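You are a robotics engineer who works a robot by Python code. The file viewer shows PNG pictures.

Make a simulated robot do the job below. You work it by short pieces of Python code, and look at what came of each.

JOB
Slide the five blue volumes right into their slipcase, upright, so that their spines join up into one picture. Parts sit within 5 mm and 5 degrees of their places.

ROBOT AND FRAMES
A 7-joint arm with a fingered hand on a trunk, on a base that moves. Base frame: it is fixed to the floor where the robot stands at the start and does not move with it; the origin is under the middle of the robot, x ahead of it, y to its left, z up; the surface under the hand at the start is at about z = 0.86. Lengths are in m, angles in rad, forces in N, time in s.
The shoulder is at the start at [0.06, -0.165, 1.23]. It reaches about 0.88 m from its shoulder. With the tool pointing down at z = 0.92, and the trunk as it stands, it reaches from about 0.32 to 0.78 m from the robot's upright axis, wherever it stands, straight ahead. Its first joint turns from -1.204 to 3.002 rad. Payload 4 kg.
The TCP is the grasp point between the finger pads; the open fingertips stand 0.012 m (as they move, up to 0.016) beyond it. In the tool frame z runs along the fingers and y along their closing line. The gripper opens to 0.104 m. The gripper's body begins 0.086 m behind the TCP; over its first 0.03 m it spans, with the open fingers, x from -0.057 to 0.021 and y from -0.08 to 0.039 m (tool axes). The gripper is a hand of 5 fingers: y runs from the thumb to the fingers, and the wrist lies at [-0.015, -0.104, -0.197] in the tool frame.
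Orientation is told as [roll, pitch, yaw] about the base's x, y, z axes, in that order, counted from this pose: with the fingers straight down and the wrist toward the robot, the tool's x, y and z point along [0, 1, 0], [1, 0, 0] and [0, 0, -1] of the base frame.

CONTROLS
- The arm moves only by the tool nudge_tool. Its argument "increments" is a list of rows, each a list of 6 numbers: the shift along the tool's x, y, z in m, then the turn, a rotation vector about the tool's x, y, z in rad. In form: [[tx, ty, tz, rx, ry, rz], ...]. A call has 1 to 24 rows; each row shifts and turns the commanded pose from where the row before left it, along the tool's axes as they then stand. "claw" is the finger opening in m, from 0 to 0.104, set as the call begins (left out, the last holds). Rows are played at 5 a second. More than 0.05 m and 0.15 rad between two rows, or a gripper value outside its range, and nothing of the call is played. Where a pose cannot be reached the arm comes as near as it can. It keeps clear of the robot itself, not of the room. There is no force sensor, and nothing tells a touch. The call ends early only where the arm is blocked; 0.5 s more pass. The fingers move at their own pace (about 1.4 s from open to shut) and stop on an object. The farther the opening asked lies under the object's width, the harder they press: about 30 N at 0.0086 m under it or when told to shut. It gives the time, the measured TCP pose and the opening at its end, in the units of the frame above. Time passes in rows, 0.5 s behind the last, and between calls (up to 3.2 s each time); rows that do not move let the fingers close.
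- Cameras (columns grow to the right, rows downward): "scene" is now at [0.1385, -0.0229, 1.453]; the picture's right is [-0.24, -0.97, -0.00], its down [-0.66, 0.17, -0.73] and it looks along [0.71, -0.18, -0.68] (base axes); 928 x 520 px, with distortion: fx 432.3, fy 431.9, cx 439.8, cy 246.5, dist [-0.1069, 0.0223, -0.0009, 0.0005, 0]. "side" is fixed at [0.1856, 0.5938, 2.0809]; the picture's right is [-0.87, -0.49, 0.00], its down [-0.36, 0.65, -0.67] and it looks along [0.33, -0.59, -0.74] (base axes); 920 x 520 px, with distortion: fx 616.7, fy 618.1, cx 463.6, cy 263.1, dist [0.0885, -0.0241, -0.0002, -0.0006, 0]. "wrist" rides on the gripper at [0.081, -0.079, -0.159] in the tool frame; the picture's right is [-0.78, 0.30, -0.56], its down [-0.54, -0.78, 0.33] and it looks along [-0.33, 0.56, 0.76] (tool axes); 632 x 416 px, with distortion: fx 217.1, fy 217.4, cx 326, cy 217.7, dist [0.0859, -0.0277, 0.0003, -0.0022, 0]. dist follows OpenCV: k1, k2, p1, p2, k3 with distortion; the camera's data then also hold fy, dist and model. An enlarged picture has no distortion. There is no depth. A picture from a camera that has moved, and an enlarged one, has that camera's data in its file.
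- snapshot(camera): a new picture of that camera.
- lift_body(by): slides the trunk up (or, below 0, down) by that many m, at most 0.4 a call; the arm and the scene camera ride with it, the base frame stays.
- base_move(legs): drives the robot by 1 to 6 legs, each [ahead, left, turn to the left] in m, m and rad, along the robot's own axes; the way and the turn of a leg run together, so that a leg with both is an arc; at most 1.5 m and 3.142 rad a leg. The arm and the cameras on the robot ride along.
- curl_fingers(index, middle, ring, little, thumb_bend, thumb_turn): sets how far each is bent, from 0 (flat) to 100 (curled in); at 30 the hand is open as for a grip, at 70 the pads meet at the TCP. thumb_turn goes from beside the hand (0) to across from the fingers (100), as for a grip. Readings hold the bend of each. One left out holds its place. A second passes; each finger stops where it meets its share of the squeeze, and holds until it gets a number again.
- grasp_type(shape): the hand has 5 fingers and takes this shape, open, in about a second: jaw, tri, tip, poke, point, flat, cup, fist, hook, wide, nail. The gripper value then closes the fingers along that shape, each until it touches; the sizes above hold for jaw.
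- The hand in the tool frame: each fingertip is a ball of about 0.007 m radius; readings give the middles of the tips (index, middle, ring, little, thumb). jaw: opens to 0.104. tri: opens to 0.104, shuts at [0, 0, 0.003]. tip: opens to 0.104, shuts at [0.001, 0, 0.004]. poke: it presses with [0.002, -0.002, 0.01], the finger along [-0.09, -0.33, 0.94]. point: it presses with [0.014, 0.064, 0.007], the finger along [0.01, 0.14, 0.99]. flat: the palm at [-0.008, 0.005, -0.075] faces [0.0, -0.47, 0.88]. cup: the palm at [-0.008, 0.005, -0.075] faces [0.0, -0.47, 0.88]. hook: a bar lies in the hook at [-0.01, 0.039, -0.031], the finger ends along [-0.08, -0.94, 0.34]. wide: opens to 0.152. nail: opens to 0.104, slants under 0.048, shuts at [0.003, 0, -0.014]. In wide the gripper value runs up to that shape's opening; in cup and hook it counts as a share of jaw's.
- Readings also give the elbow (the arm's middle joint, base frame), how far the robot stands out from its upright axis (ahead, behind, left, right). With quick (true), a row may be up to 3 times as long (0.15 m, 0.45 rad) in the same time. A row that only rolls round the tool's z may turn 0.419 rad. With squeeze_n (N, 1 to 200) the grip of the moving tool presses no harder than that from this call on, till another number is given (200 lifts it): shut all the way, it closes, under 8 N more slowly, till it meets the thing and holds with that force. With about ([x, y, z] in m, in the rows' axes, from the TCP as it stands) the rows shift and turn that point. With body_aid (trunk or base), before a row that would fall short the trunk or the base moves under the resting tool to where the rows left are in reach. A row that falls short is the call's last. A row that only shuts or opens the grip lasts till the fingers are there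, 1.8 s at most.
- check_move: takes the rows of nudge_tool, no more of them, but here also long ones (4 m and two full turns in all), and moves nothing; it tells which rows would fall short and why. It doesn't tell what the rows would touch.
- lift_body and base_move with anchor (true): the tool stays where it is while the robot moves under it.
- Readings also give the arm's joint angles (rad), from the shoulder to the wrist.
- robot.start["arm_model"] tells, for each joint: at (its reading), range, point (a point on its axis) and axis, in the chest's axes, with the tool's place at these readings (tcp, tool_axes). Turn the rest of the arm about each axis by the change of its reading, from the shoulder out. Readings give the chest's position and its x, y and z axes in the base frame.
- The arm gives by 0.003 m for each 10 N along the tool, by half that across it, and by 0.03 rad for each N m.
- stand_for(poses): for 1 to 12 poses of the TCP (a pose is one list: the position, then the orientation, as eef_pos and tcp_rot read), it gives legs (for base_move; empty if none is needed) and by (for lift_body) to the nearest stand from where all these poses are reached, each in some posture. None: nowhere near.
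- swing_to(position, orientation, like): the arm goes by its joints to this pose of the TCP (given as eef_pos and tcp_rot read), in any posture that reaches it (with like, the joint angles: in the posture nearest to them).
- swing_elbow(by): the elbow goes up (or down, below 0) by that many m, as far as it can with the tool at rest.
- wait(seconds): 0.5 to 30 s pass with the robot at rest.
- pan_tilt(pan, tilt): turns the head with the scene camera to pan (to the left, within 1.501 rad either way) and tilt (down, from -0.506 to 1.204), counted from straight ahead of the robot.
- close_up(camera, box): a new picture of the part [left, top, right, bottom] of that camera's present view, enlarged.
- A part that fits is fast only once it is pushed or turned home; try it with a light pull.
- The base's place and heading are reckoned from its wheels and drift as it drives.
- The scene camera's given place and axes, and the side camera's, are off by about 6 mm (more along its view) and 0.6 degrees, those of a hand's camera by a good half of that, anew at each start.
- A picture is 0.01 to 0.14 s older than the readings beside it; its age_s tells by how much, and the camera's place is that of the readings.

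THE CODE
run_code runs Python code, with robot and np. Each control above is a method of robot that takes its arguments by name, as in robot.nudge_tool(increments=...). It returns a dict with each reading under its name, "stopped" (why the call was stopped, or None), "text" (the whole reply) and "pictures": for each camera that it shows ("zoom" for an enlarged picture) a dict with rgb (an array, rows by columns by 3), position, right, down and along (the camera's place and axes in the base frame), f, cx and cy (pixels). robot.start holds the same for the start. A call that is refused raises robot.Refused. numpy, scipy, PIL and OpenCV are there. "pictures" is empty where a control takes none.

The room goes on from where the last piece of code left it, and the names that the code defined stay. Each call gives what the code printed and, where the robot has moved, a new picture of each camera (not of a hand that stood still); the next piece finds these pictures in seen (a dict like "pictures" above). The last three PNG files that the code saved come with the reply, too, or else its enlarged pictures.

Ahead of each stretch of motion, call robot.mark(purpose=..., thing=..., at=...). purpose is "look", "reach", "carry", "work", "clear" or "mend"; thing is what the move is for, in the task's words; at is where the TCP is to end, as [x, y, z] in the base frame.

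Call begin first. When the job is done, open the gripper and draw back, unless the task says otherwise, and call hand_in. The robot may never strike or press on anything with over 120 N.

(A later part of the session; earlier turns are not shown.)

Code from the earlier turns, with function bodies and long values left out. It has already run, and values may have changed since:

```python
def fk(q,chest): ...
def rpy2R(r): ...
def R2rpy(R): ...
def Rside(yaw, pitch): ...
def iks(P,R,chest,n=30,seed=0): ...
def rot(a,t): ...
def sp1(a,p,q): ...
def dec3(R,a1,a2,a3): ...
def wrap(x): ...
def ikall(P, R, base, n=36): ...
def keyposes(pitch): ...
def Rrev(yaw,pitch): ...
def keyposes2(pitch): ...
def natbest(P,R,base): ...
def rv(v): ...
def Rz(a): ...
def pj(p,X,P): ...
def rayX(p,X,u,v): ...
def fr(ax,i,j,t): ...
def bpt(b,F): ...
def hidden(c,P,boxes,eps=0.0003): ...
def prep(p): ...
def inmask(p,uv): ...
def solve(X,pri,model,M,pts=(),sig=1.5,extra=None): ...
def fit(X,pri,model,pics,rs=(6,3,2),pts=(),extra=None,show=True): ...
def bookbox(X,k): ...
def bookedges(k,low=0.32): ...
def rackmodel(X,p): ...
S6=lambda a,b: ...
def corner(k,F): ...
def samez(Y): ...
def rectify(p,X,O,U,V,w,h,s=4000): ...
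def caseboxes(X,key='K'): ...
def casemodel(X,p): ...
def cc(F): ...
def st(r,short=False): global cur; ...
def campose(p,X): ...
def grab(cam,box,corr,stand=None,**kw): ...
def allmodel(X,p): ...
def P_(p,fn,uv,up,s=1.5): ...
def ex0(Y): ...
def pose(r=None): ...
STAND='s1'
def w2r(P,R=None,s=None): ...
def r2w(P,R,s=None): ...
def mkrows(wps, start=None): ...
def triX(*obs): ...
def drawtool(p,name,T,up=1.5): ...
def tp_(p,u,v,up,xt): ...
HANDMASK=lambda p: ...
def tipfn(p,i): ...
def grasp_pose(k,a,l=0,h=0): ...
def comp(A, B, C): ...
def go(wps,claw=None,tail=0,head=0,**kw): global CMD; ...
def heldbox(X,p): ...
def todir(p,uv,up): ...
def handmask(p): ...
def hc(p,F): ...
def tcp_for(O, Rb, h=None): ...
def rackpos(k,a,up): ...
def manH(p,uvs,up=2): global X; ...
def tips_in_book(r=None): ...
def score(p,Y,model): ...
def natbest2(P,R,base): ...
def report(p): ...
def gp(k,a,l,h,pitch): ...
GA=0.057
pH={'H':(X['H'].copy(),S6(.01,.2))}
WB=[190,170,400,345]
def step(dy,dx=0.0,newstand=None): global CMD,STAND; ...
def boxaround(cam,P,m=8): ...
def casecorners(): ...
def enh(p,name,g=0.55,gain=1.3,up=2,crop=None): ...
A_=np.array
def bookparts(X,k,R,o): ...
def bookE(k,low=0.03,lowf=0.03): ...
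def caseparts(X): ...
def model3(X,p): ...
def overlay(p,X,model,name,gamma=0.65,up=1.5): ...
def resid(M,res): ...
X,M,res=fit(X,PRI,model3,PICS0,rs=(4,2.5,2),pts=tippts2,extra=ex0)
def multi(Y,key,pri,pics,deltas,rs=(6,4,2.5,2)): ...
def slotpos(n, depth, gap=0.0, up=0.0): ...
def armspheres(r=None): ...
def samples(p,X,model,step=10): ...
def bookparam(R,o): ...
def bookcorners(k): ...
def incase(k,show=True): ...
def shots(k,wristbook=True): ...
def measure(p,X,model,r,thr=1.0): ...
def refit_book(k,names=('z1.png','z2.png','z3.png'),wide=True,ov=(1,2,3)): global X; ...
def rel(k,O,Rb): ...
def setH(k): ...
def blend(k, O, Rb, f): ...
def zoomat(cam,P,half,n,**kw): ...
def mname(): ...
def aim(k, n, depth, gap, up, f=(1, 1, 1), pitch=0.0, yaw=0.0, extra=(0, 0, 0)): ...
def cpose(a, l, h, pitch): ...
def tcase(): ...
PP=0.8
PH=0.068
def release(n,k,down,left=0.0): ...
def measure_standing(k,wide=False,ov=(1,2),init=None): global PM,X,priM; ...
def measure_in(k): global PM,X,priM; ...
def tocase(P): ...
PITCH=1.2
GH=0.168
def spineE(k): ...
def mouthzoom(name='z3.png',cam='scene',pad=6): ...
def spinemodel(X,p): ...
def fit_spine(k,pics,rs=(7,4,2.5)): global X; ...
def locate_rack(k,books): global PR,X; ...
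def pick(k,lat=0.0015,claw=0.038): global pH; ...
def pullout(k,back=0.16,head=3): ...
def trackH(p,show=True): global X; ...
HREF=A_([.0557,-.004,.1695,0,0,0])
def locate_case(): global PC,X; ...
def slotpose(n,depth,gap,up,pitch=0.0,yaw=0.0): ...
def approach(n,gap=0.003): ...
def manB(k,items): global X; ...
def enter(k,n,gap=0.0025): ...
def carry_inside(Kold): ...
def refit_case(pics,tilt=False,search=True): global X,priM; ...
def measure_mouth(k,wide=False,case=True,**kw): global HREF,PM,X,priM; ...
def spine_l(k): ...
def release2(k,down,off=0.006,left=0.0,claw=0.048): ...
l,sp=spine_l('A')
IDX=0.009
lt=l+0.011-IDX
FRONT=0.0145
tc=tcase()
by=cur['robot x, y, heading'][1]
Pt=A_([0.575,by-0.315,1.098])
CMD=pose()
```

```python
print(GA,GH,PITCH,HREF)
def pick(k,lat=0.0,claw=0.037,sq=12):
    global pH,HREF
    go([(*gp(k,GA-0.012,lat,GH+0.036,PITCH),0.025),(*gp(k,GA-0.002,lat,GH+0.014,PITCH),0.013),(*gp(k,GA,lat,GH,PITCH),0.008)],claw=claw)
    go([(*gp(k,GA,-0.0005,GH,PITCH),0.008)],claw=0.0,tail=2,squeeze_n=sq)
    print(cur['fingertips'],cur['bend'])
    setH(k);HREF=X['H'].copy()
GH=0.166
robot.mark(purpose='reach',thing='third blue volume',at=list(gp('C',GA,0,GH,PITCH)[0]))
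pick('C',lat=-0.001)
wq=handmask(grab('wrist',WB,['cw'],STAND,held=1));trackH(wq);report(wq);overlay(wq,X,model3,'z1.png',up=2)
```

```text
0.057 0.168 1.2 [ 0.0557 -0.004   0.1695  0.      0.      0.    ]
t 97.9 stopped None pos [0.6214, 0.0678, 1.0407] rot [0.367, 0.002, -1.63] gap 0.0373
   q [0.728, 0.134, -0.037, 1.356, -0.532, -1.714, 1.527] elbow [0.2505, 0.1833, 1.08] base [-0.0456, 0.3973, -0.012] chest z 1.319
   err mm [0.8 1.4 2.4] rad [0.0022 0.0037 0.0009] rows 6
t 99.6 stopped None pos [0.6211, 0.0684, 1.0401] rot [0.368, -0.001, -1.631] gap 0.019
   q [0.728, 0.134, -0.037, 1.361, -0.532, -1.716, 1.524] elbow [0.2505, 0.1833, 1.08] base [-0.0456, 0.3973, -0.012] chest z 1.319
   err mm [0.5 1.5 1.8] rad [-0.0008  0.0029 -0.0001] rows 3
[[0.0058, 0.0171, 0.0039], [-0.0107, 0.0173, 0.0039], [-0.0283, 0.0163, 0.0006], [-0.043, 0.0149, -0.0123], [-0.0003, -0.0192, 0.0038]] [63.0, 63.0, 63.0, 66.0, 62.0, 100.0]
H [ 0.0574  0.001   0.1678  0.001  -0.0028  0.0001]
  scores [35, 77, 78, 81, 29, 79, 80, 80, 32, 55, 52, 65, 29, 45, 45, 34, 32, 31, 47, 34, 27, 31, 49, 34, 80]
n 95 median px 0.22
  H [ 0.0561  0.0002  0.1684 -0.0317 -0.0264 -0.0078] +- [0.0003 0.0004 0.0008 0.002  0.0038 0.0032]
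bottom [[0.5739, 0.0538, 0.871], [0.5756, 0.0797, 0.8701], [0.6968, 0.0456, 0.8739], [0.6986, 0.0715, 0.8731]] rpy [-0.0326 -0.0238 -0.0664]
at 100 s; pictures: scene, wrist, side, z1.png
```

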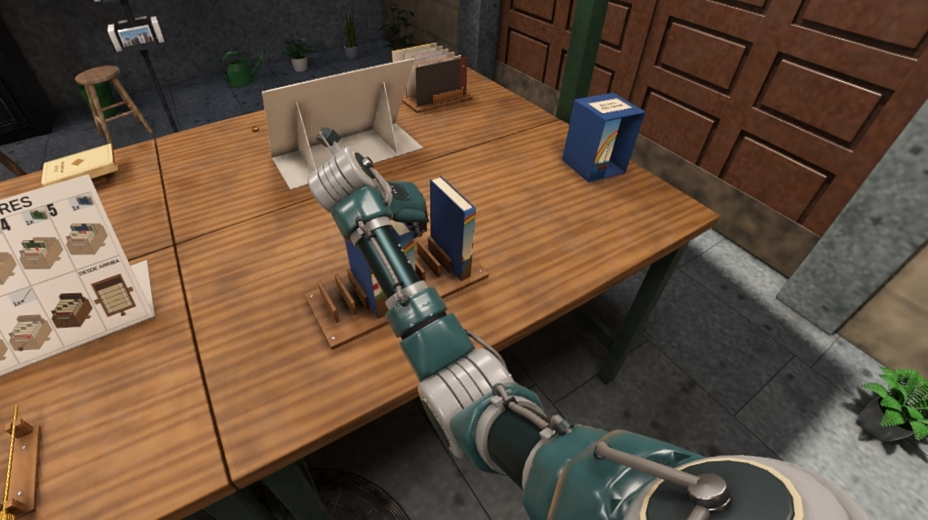

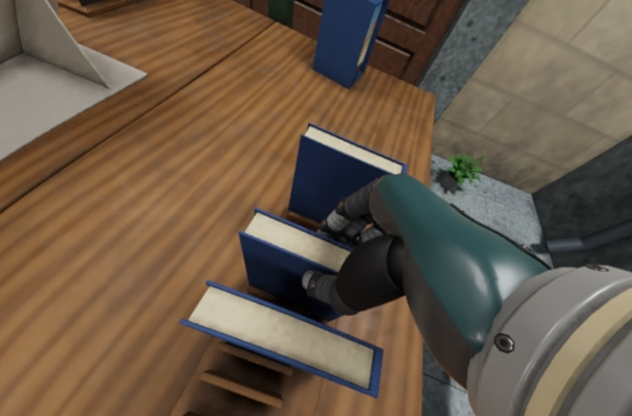

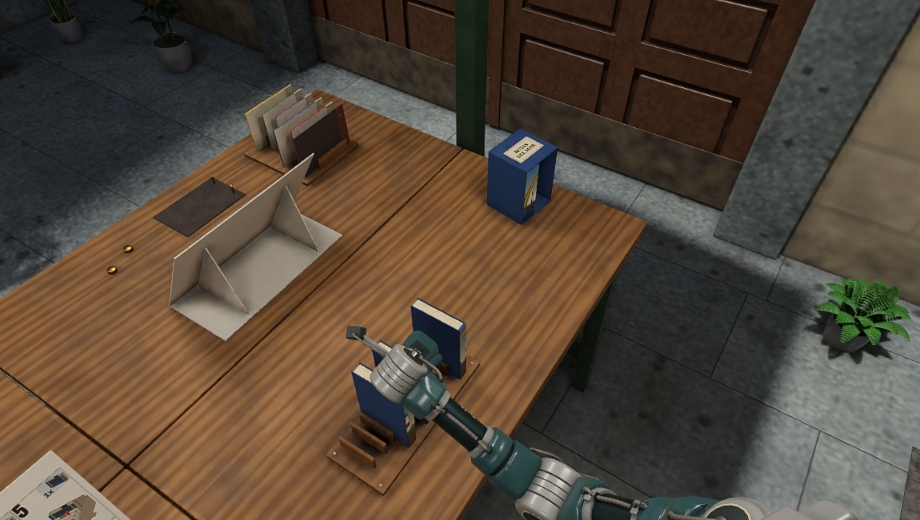

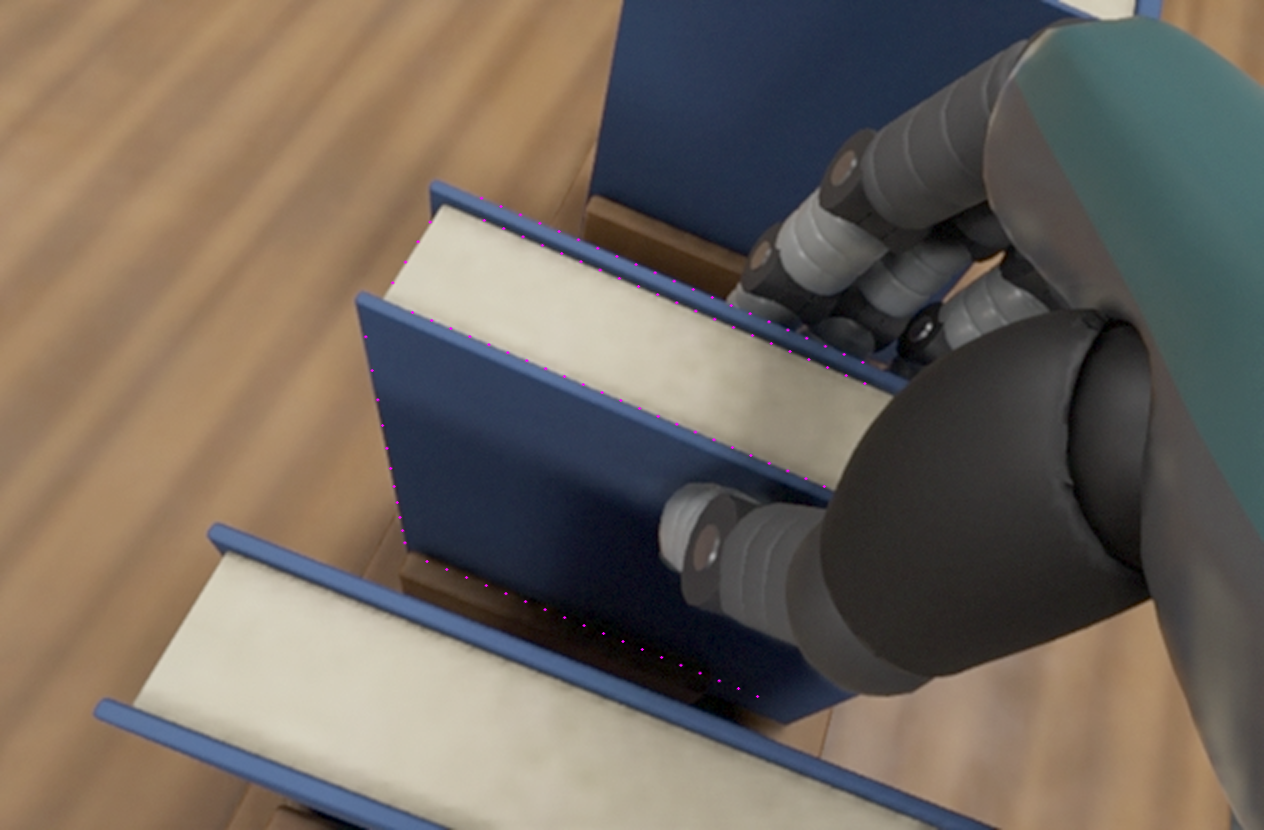

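```python
X['H']=HREF.copy()
robot.mark(purpose='carry',thing='third blue volume',at=list(CMD[0]+Rz(X['C'][3])@[-0.155,0,0.028]))
pullout('C',back=0.155,head=0)
```

```text
t 102.1 stopped None pos [0.4661, 0.0776, 1.0666] rot [0.367, -0.001, -1.63] gap 0.0189
   q [0.4, 0.155, 0.012, 2.035, -0.572, -2.016, 1.333] elbow [0.159, 0.1752, 1.0167] base [-0.0456, 0.3973, -0.012] chest z 1.319
   err mm [0.2 1.6 0.3] rad [-0.0008  0.0038  0.0009] rows 10
[[0.0058, 0.0171, 0.0039], [-0.0107, 0.0173, 0.0039], [-0.0283, 0.0163, 0.0006], [-0.0424, 0.0143, -0.0118], [-0.0003, -0.0192, 0.0038]] [63.0, 63.0, 64.0, 66.0, 62.0, 100.0]
  scores [33, 97, 96, 96, 35, 96, 96, 96, 31, 71, 96, 96, 43, 45, 27, 39, 18, 49, 49, 34, 48, 49, 49, 36, 96]
n 102 median px 0.1
  H [ 0.0559 -0.001   0.168   0.0026  0.0086 -0.0465] +- [0.0004 0.0004 0.0008 0.0018 0.0037 0.003 ]
bottom [[0.4132, 0.0724, 0.8993], [0.4159, 0.0982, 0.8993], [0.5358, 0.0595, 0.8978], [0.5385, 0.0853, 0.8978]] rpy [ 0.0012  0.0124 -0.1045]
top fore [[0.538  0.0591 1.0821]]
at 102 s; pictures: scene, wrist, side, z1.png
```

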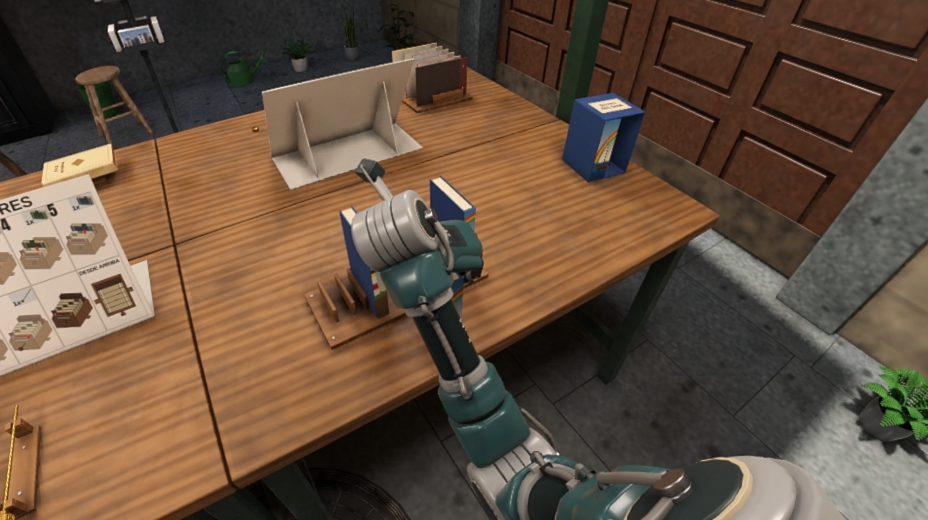

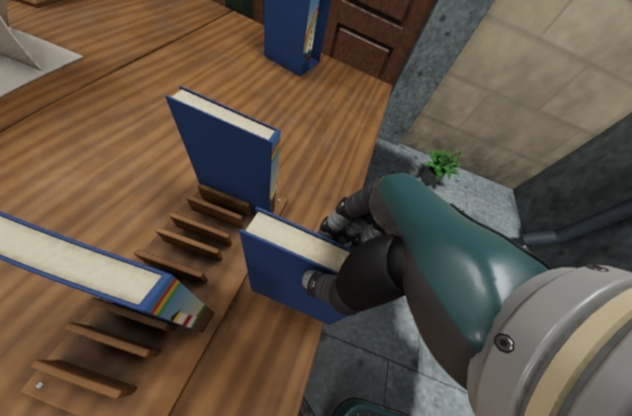

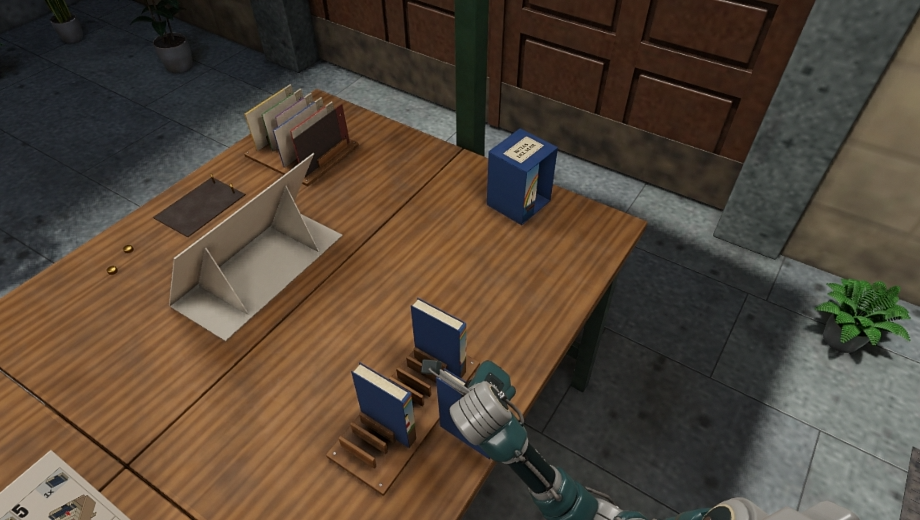

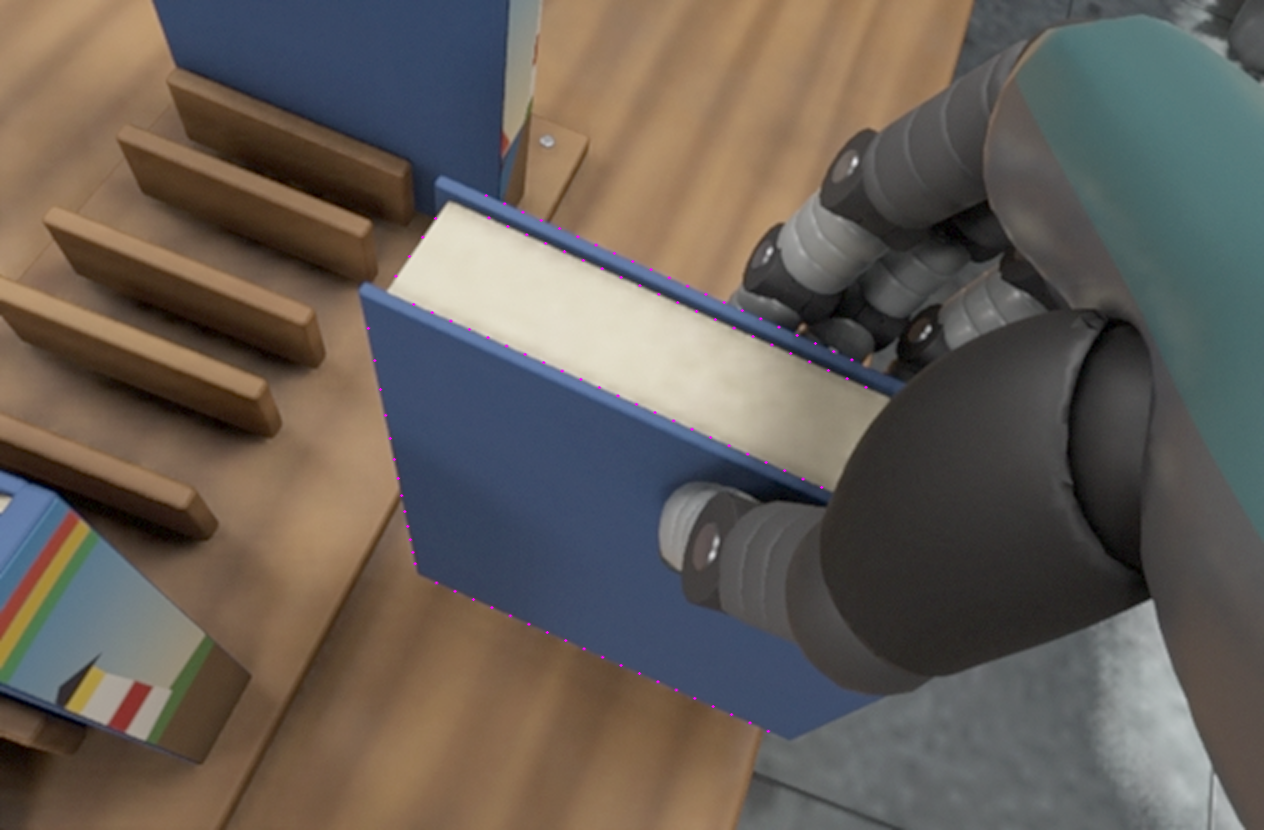

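```python
HREF=X['H'].copy()
robot.mark(purpose='carry',thing='third blue volume',at=list(CMD[0]+[0,-0.585,0]))
step(-0.585,0.004,newstand='s6');CMD=pose()
X['s6']=X['s4'].copy()
locate_case();print(X['s6'])
wq=handmask(grab('wrist',WB,['cw'],STAND,held=1));trackH(wq);report(wq);overlay(wq,X,model3,'z1.png',up=2)
print(cur['fingertips'])
```

```text
t 106.3 stopped None pos [0.4663, -0.4928, 1.0668] rot [0.368, -0.002, -1.627] gap 0.0183
   q [0.4, 0.154, 0.01, 2.035, -0.574, -2.018, 1.335] elbow [0.1614, -0.3937, 1.0183] base [-0.0468, -0.1752, -0.003] chest z 1.3183
   meas-cmd [-1.3 -0.9  0.5] [-0.0018  0.0029 -0.0052]
  scores [144, 127, 223, 222, 144, 130, 222, 222, 144, 222, 222, 222, 142, 222, 222, 221, 43, 222, 222, 124]
n 261 median px 0.15
  s6 [ 0.0032 -0.0034  0.0042] +- [0.0015 0.0017 0.0024]
  m125w [-0.0001  0.0001  0.0001  0.0011  0.0002  0.0006] +- [0.0006 0.0006 0.0005 0.0012 0.0014 0.0016]
  m125s [ 0.      0.      0.      0.0004 -0.0002 -0.0004] +- [0.0007 0.0006 0.0007 0.0008 0.0011 0.0017]
[ 0.0032 -0.0034  0.0042]
  scores [37, 45, 95, 95, 36, 87, 95, 95, 31, 34, 88, 88, 20, 26, 23, 29, 18, 48, 48, 48, 25, 48, 48, 51, 95]
n 100 median px 0.1
  H [ 0.0568 -0.0022  0.1678 -0.002   0.0132 -0.0356] +- [0.0004 0.0004 0.0008 0.0017 0.0038 0.0029]
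bottom [[0.4114, -0.5004, 0.9], [0.4137, -0.4746, 0.8999], [0.5342, -0.5112, 0.898], [0.5364, -0.4854, 0.8979]] rpy [-0.0044  0.0159 -0.0876]
[[0.0058, 0.0171, 0.0039], [-0.0118, 0.0177, 0.0039], [-0.0278, 0.0155, 0.001], [-0.0419, 0.0146, -0.0122], [-0.0003, -0.0192, 0.0038]]
at 106 s; pictures: scene, wrist, side, z2.png, z3.png, z1.png
```

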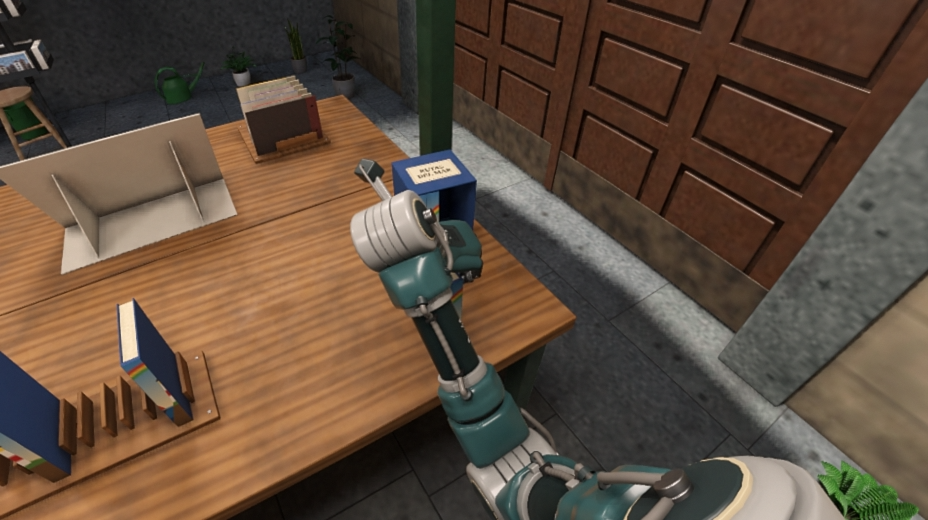

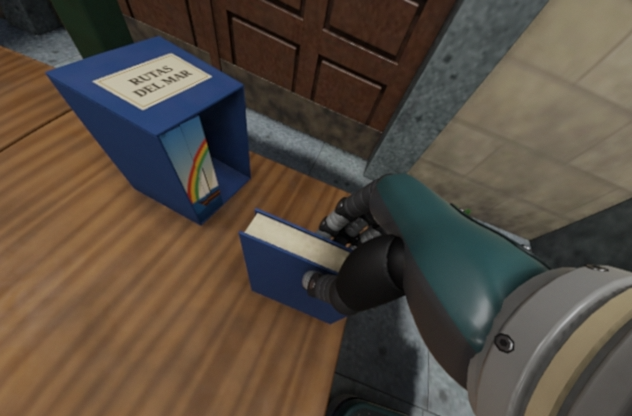

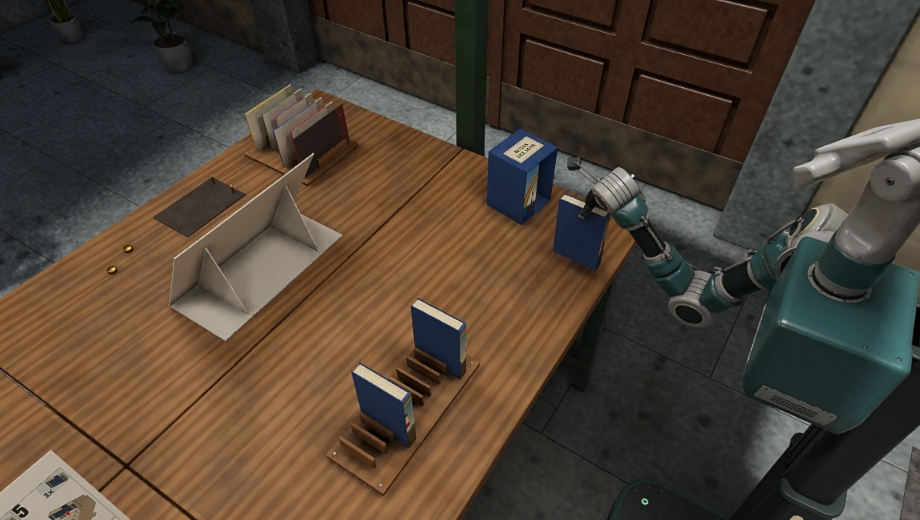

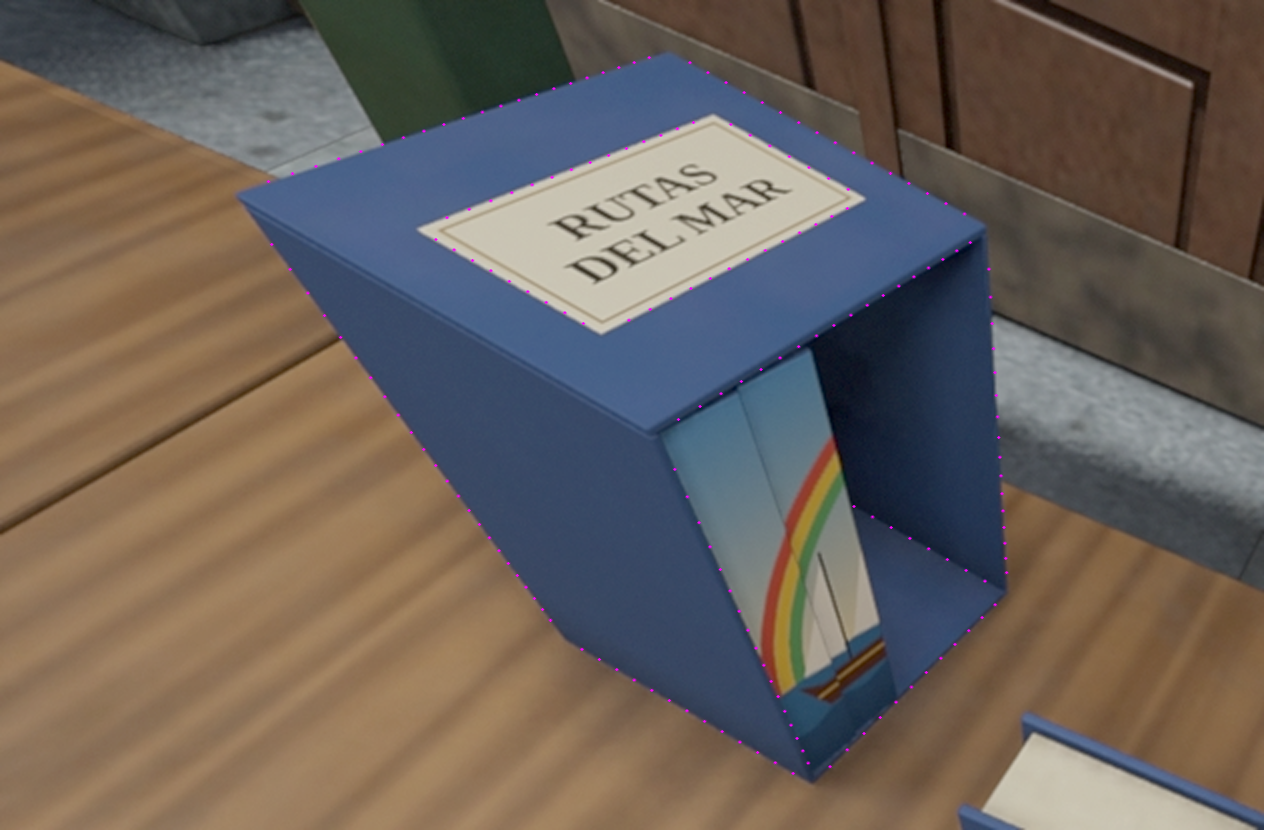

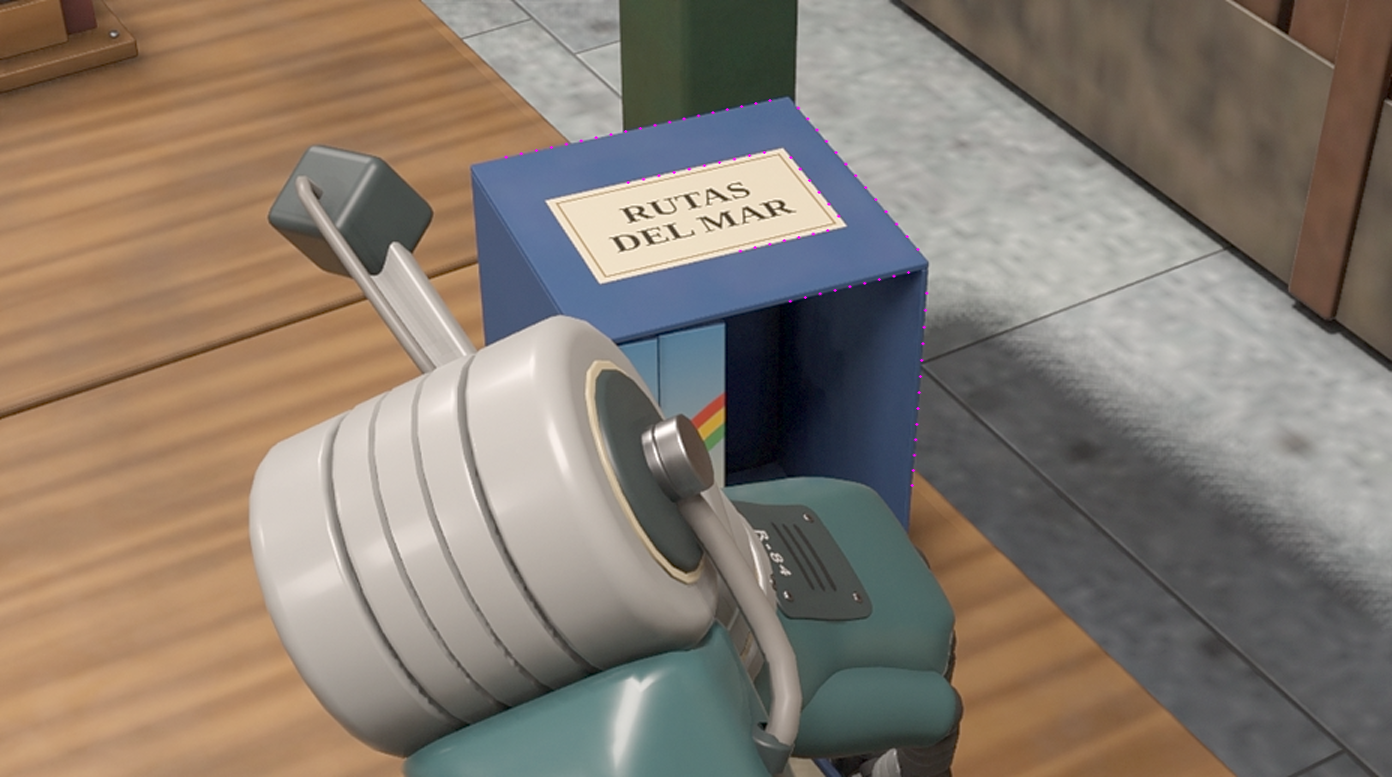

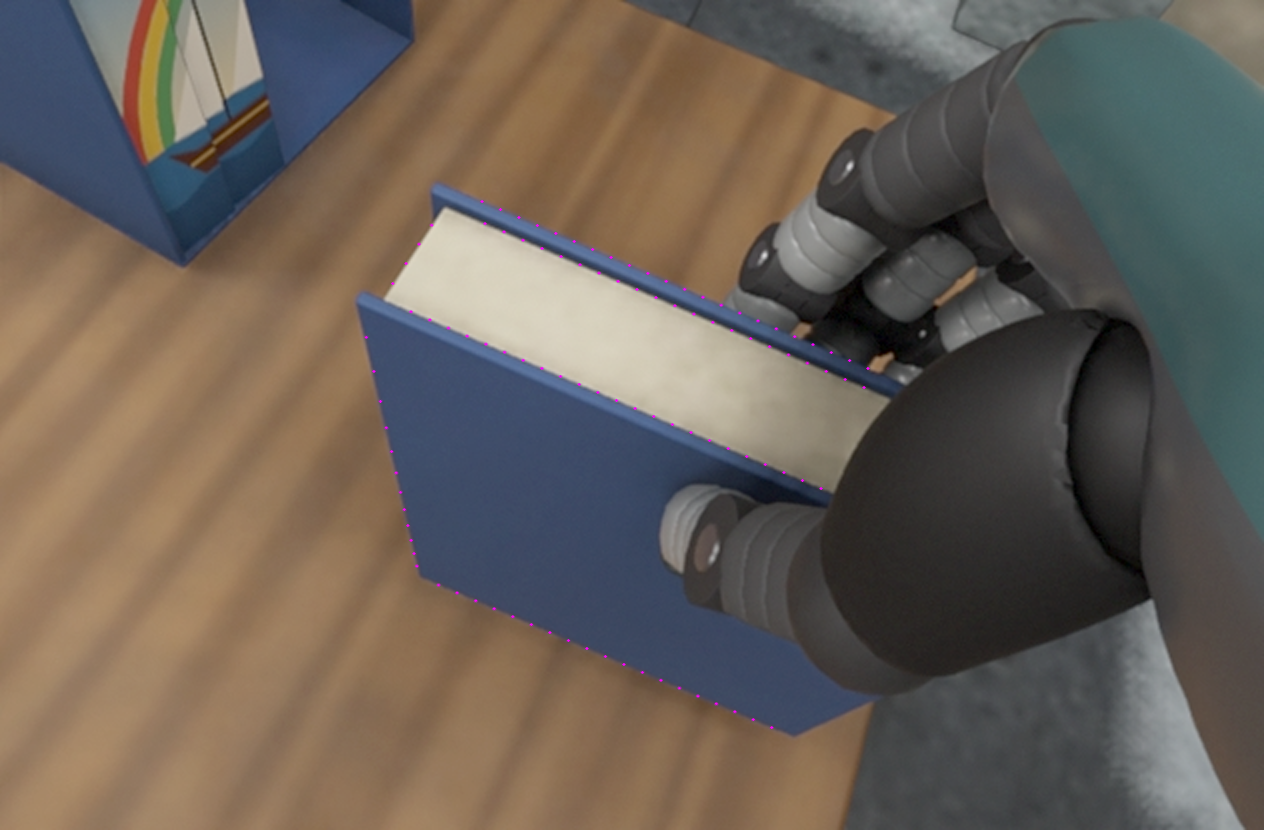

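```python
HREF=X['H'].copy()
def approach(n,gap=0.003,up=0.0025,pitch=0.022):
    go([(*tcp_for(*slotpose(n,-0.036,gap-0.012,0.014,0.02)),0.033),(*tcp_for(*slotpose(n,-0.016,gap-0.001,0.006,pitch)),0.013),(*tcp_for(*slotpose(n,-0.009,gap,up,pitch)),0.005)],tail=1)
    print(cur['fingertips'])
robot.mark(purpose='carry',thing='third blue volume',at=list(tcp_for(*slotpose(2,0.046,0.002,0.001,0.0))[0]))
approach(2)
M,res=measure_mouth('C',wide=True,ov=(1,2))
```

```text
t 108.9 stopped None pos [0.5727, -0.6234, 1.0337] rot [0.36, 0.003, -1.751] gap 0.0185
   q [0.656, 0.269, 0.152, 1.412, -0.497, -1.682, 1.438] elbow [0.224, -0.4364, 1.0695] base [-0.0467, -0.1754, -0.003] chest z 1.3186
   err mm [-0.7  0.4 -0.6] rad [ 0.0008  0.0019 -0.0045] rows 10
[[0.0058, 0.0171, 0.0039], [-0.0118, 0.0177, 0.0039], [-0.0278, 0.0155, 0.001], [-0.0426, 0.0159, -0.0118], [-0.0003, -0.0192, 0.0038]]
  scores [41, 44, 40, 95, 94, 83, 95, 95, 94, 81, 81, 74, 43, 56, 52]
  scores [223, 223, 223, 223, 223, 219, 223, 215, 223]
case moved from start (mm,mm,mm,rad..) [ 0.6143 17.0819  0.     -0.1265  0.0001  0.    ] wrist corr [-0.0004  0.0006  0.0003  0.0031 -0.0013  0.0002]
  scores [342, 342, 342, 342, 342, 342, 342]
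n 687 median px 0.19
  m126w [-0.0004  0.0006  0.0003  0.0031 -0.0015  0.0001] +- [0.0002 0.0003 0.0002 0.0008 0.001  0.001 ]
  m126s [ 0.      0.0001  0.      0.0005 -0.0002 -0.0001] +- [0.0009 0.0009 0.001  0.0012 0.001  0.0019]
  m126d [ 0.0001 -0.      0.     -0.     -0.0001  0.0001] +- [0.0001 0.0001 0.0001 0.     0.     0.    ]
  C [ 0.5179 -0.6105  0.8657 -0.201   0.0046  0.0311] +- [0.0003 0.0004 0.0005 0.0023 0.0013 0.0023]
C depth fore bot/top -11.5 -5.7 | spine out bot/top 134.7 128.9
   left face from left wall: fore bot/top 55.0 55.8 spine bot/top 55.8 56.6
   floor gap fore/spine -0.7 3.1 ; ceiling gap fore 3.3 ; yaw 0.0070 roll 0.0046 pitch 0.0311
H [ 0.0569 -0.0007  0.1699  0.0021  0.0202 -0.0251]
at 109 s; pictures: scene, wrist, side, z1.png, z2.png
```

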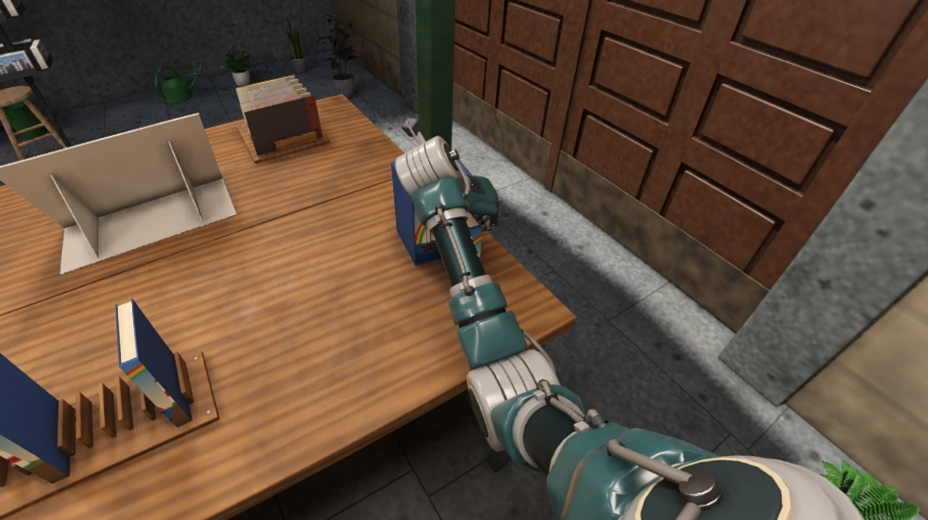

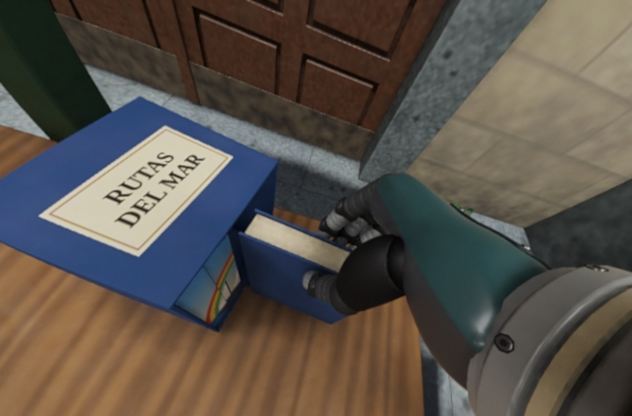

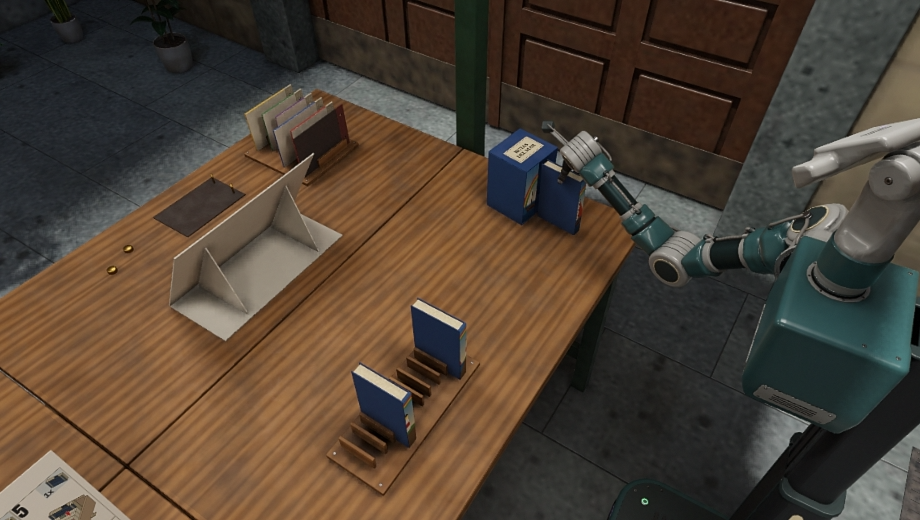

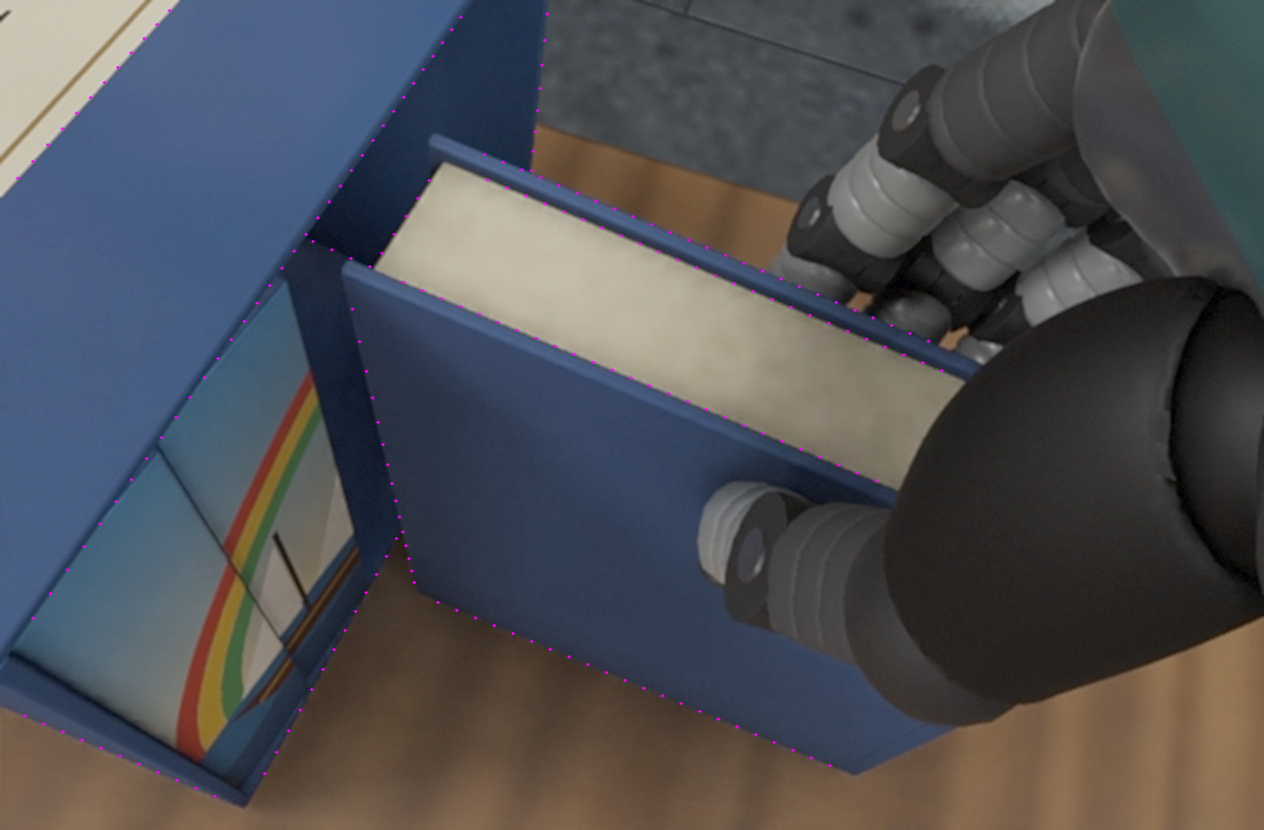

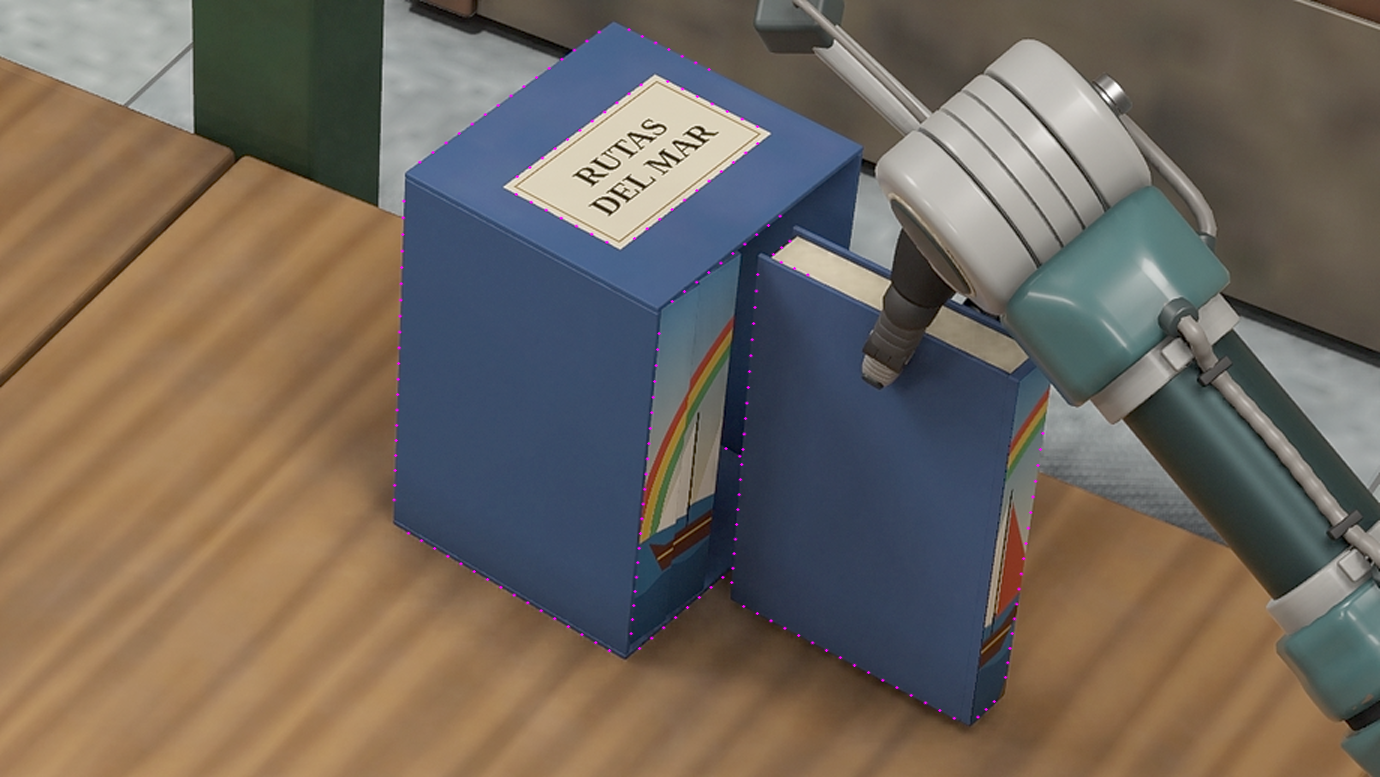

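```python
def enter(k,n,gap=0.0025,ex=(0,0.0005,0.0006),p0=0.03,d=0.010):
    F=(0.7,1,0.7)
    wps=[(*aim(k,n,-0.003,gap,0.0003,F,p0,extra=ex),0.005),(*aim(k,n,-0.0018,gap,0.0019,F,p0-0.003,extra=ex),0.0011),(*aim(k,n,d,gap-0.0003,0.0018,F,0.015,extra=ex),0.004)]
    go(wps);print(cur['fingertips'])
enter('C',2)
M,res=measure_mouth('C',wide=True,ov=(1,2))
```

```text
t 110.6 stopped None pos [0.591, -0.6243, 1.0361] rot [0.376, 0.005, -1.75] gap 0.0186
   q [0.702, 0.264, 0.143, 1.337, -0.504, -1.641, 1.463] elbow [0.237, -0.4354, 1.0809] base [-0.0466, -0.1754, -0.003] chest z 1.3186
   err mm [-1.   1.2 -0.3] rad [0.0064 0.0009 0.0013] rows 7
[[0.0058, 0.0171, 0.0039], [-0.0118, 0.0177, 0.0039], [-0.0273, 0.0161, 0.0002], [-0.0419, 0.0154, -0.011], [-0.0003, -0.0192, 0.0038]]
  scores [81, 71, 35, 82, 71, 75, 82, 81, 75, 33, 69, 38, 23, 26, 28]
  scores [280, 280, 280, 280, 280, 280, 280, 280, 280]
case moved from start (mm,mm,mm,rad..) [ 0.5556 17.0643 -0.0001 -0.1265  0.0001  0.    ] wrist corr [ 0.0003  0.0013 -0.0008  0.0015 -0.0017 -0.0011]
  scores [319, 299, 319, 319, 319, 319, 319]
n 625 median px 0.18
  m127w [ 0.0003  0.0014 -0.0007  0.0015 -0.0018 -0.0014] +- [0.0002 0.0003 0.0002 0.0008 0.0011 0.0011]
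  m127s [ 0.      0.0001  0.      0.0004 -0.0001 -0.0001] +- [0.0009 0.0009 0.001  0.0012 0.001  0.002 ]
  m127d [ 0.0001 -0.     -0.     -0.     -0.0001  0.0001] +- [0.0001 0.0001 0.0001 0.     0.     0.    ]
  C [ 0.5369 -0.6099  0.8675 -0.2187  0.0066  0.0268] +- [0.0004 0.0004 0.0006 0.0032 0.0013 0.0049]
C depth fore bot/top 7.1 12.0 | spine out bot/top 116.2 111.2
   left face from left wall: fore bot/top 52.5 53.8 spine bot/top 51.2 52.5
   floor gap fore/spine 1.6 4.9 ; ceiling gap fore 1.0 ; yaw -0.0107 roll 0.0066 pitch 0.0268
H [ 0.0573 -0.0008  0.1702  0.0021  0.0317 -0.0438]
at 111 s; pictures: scene, wrist, side, z1.png, z2.png
```

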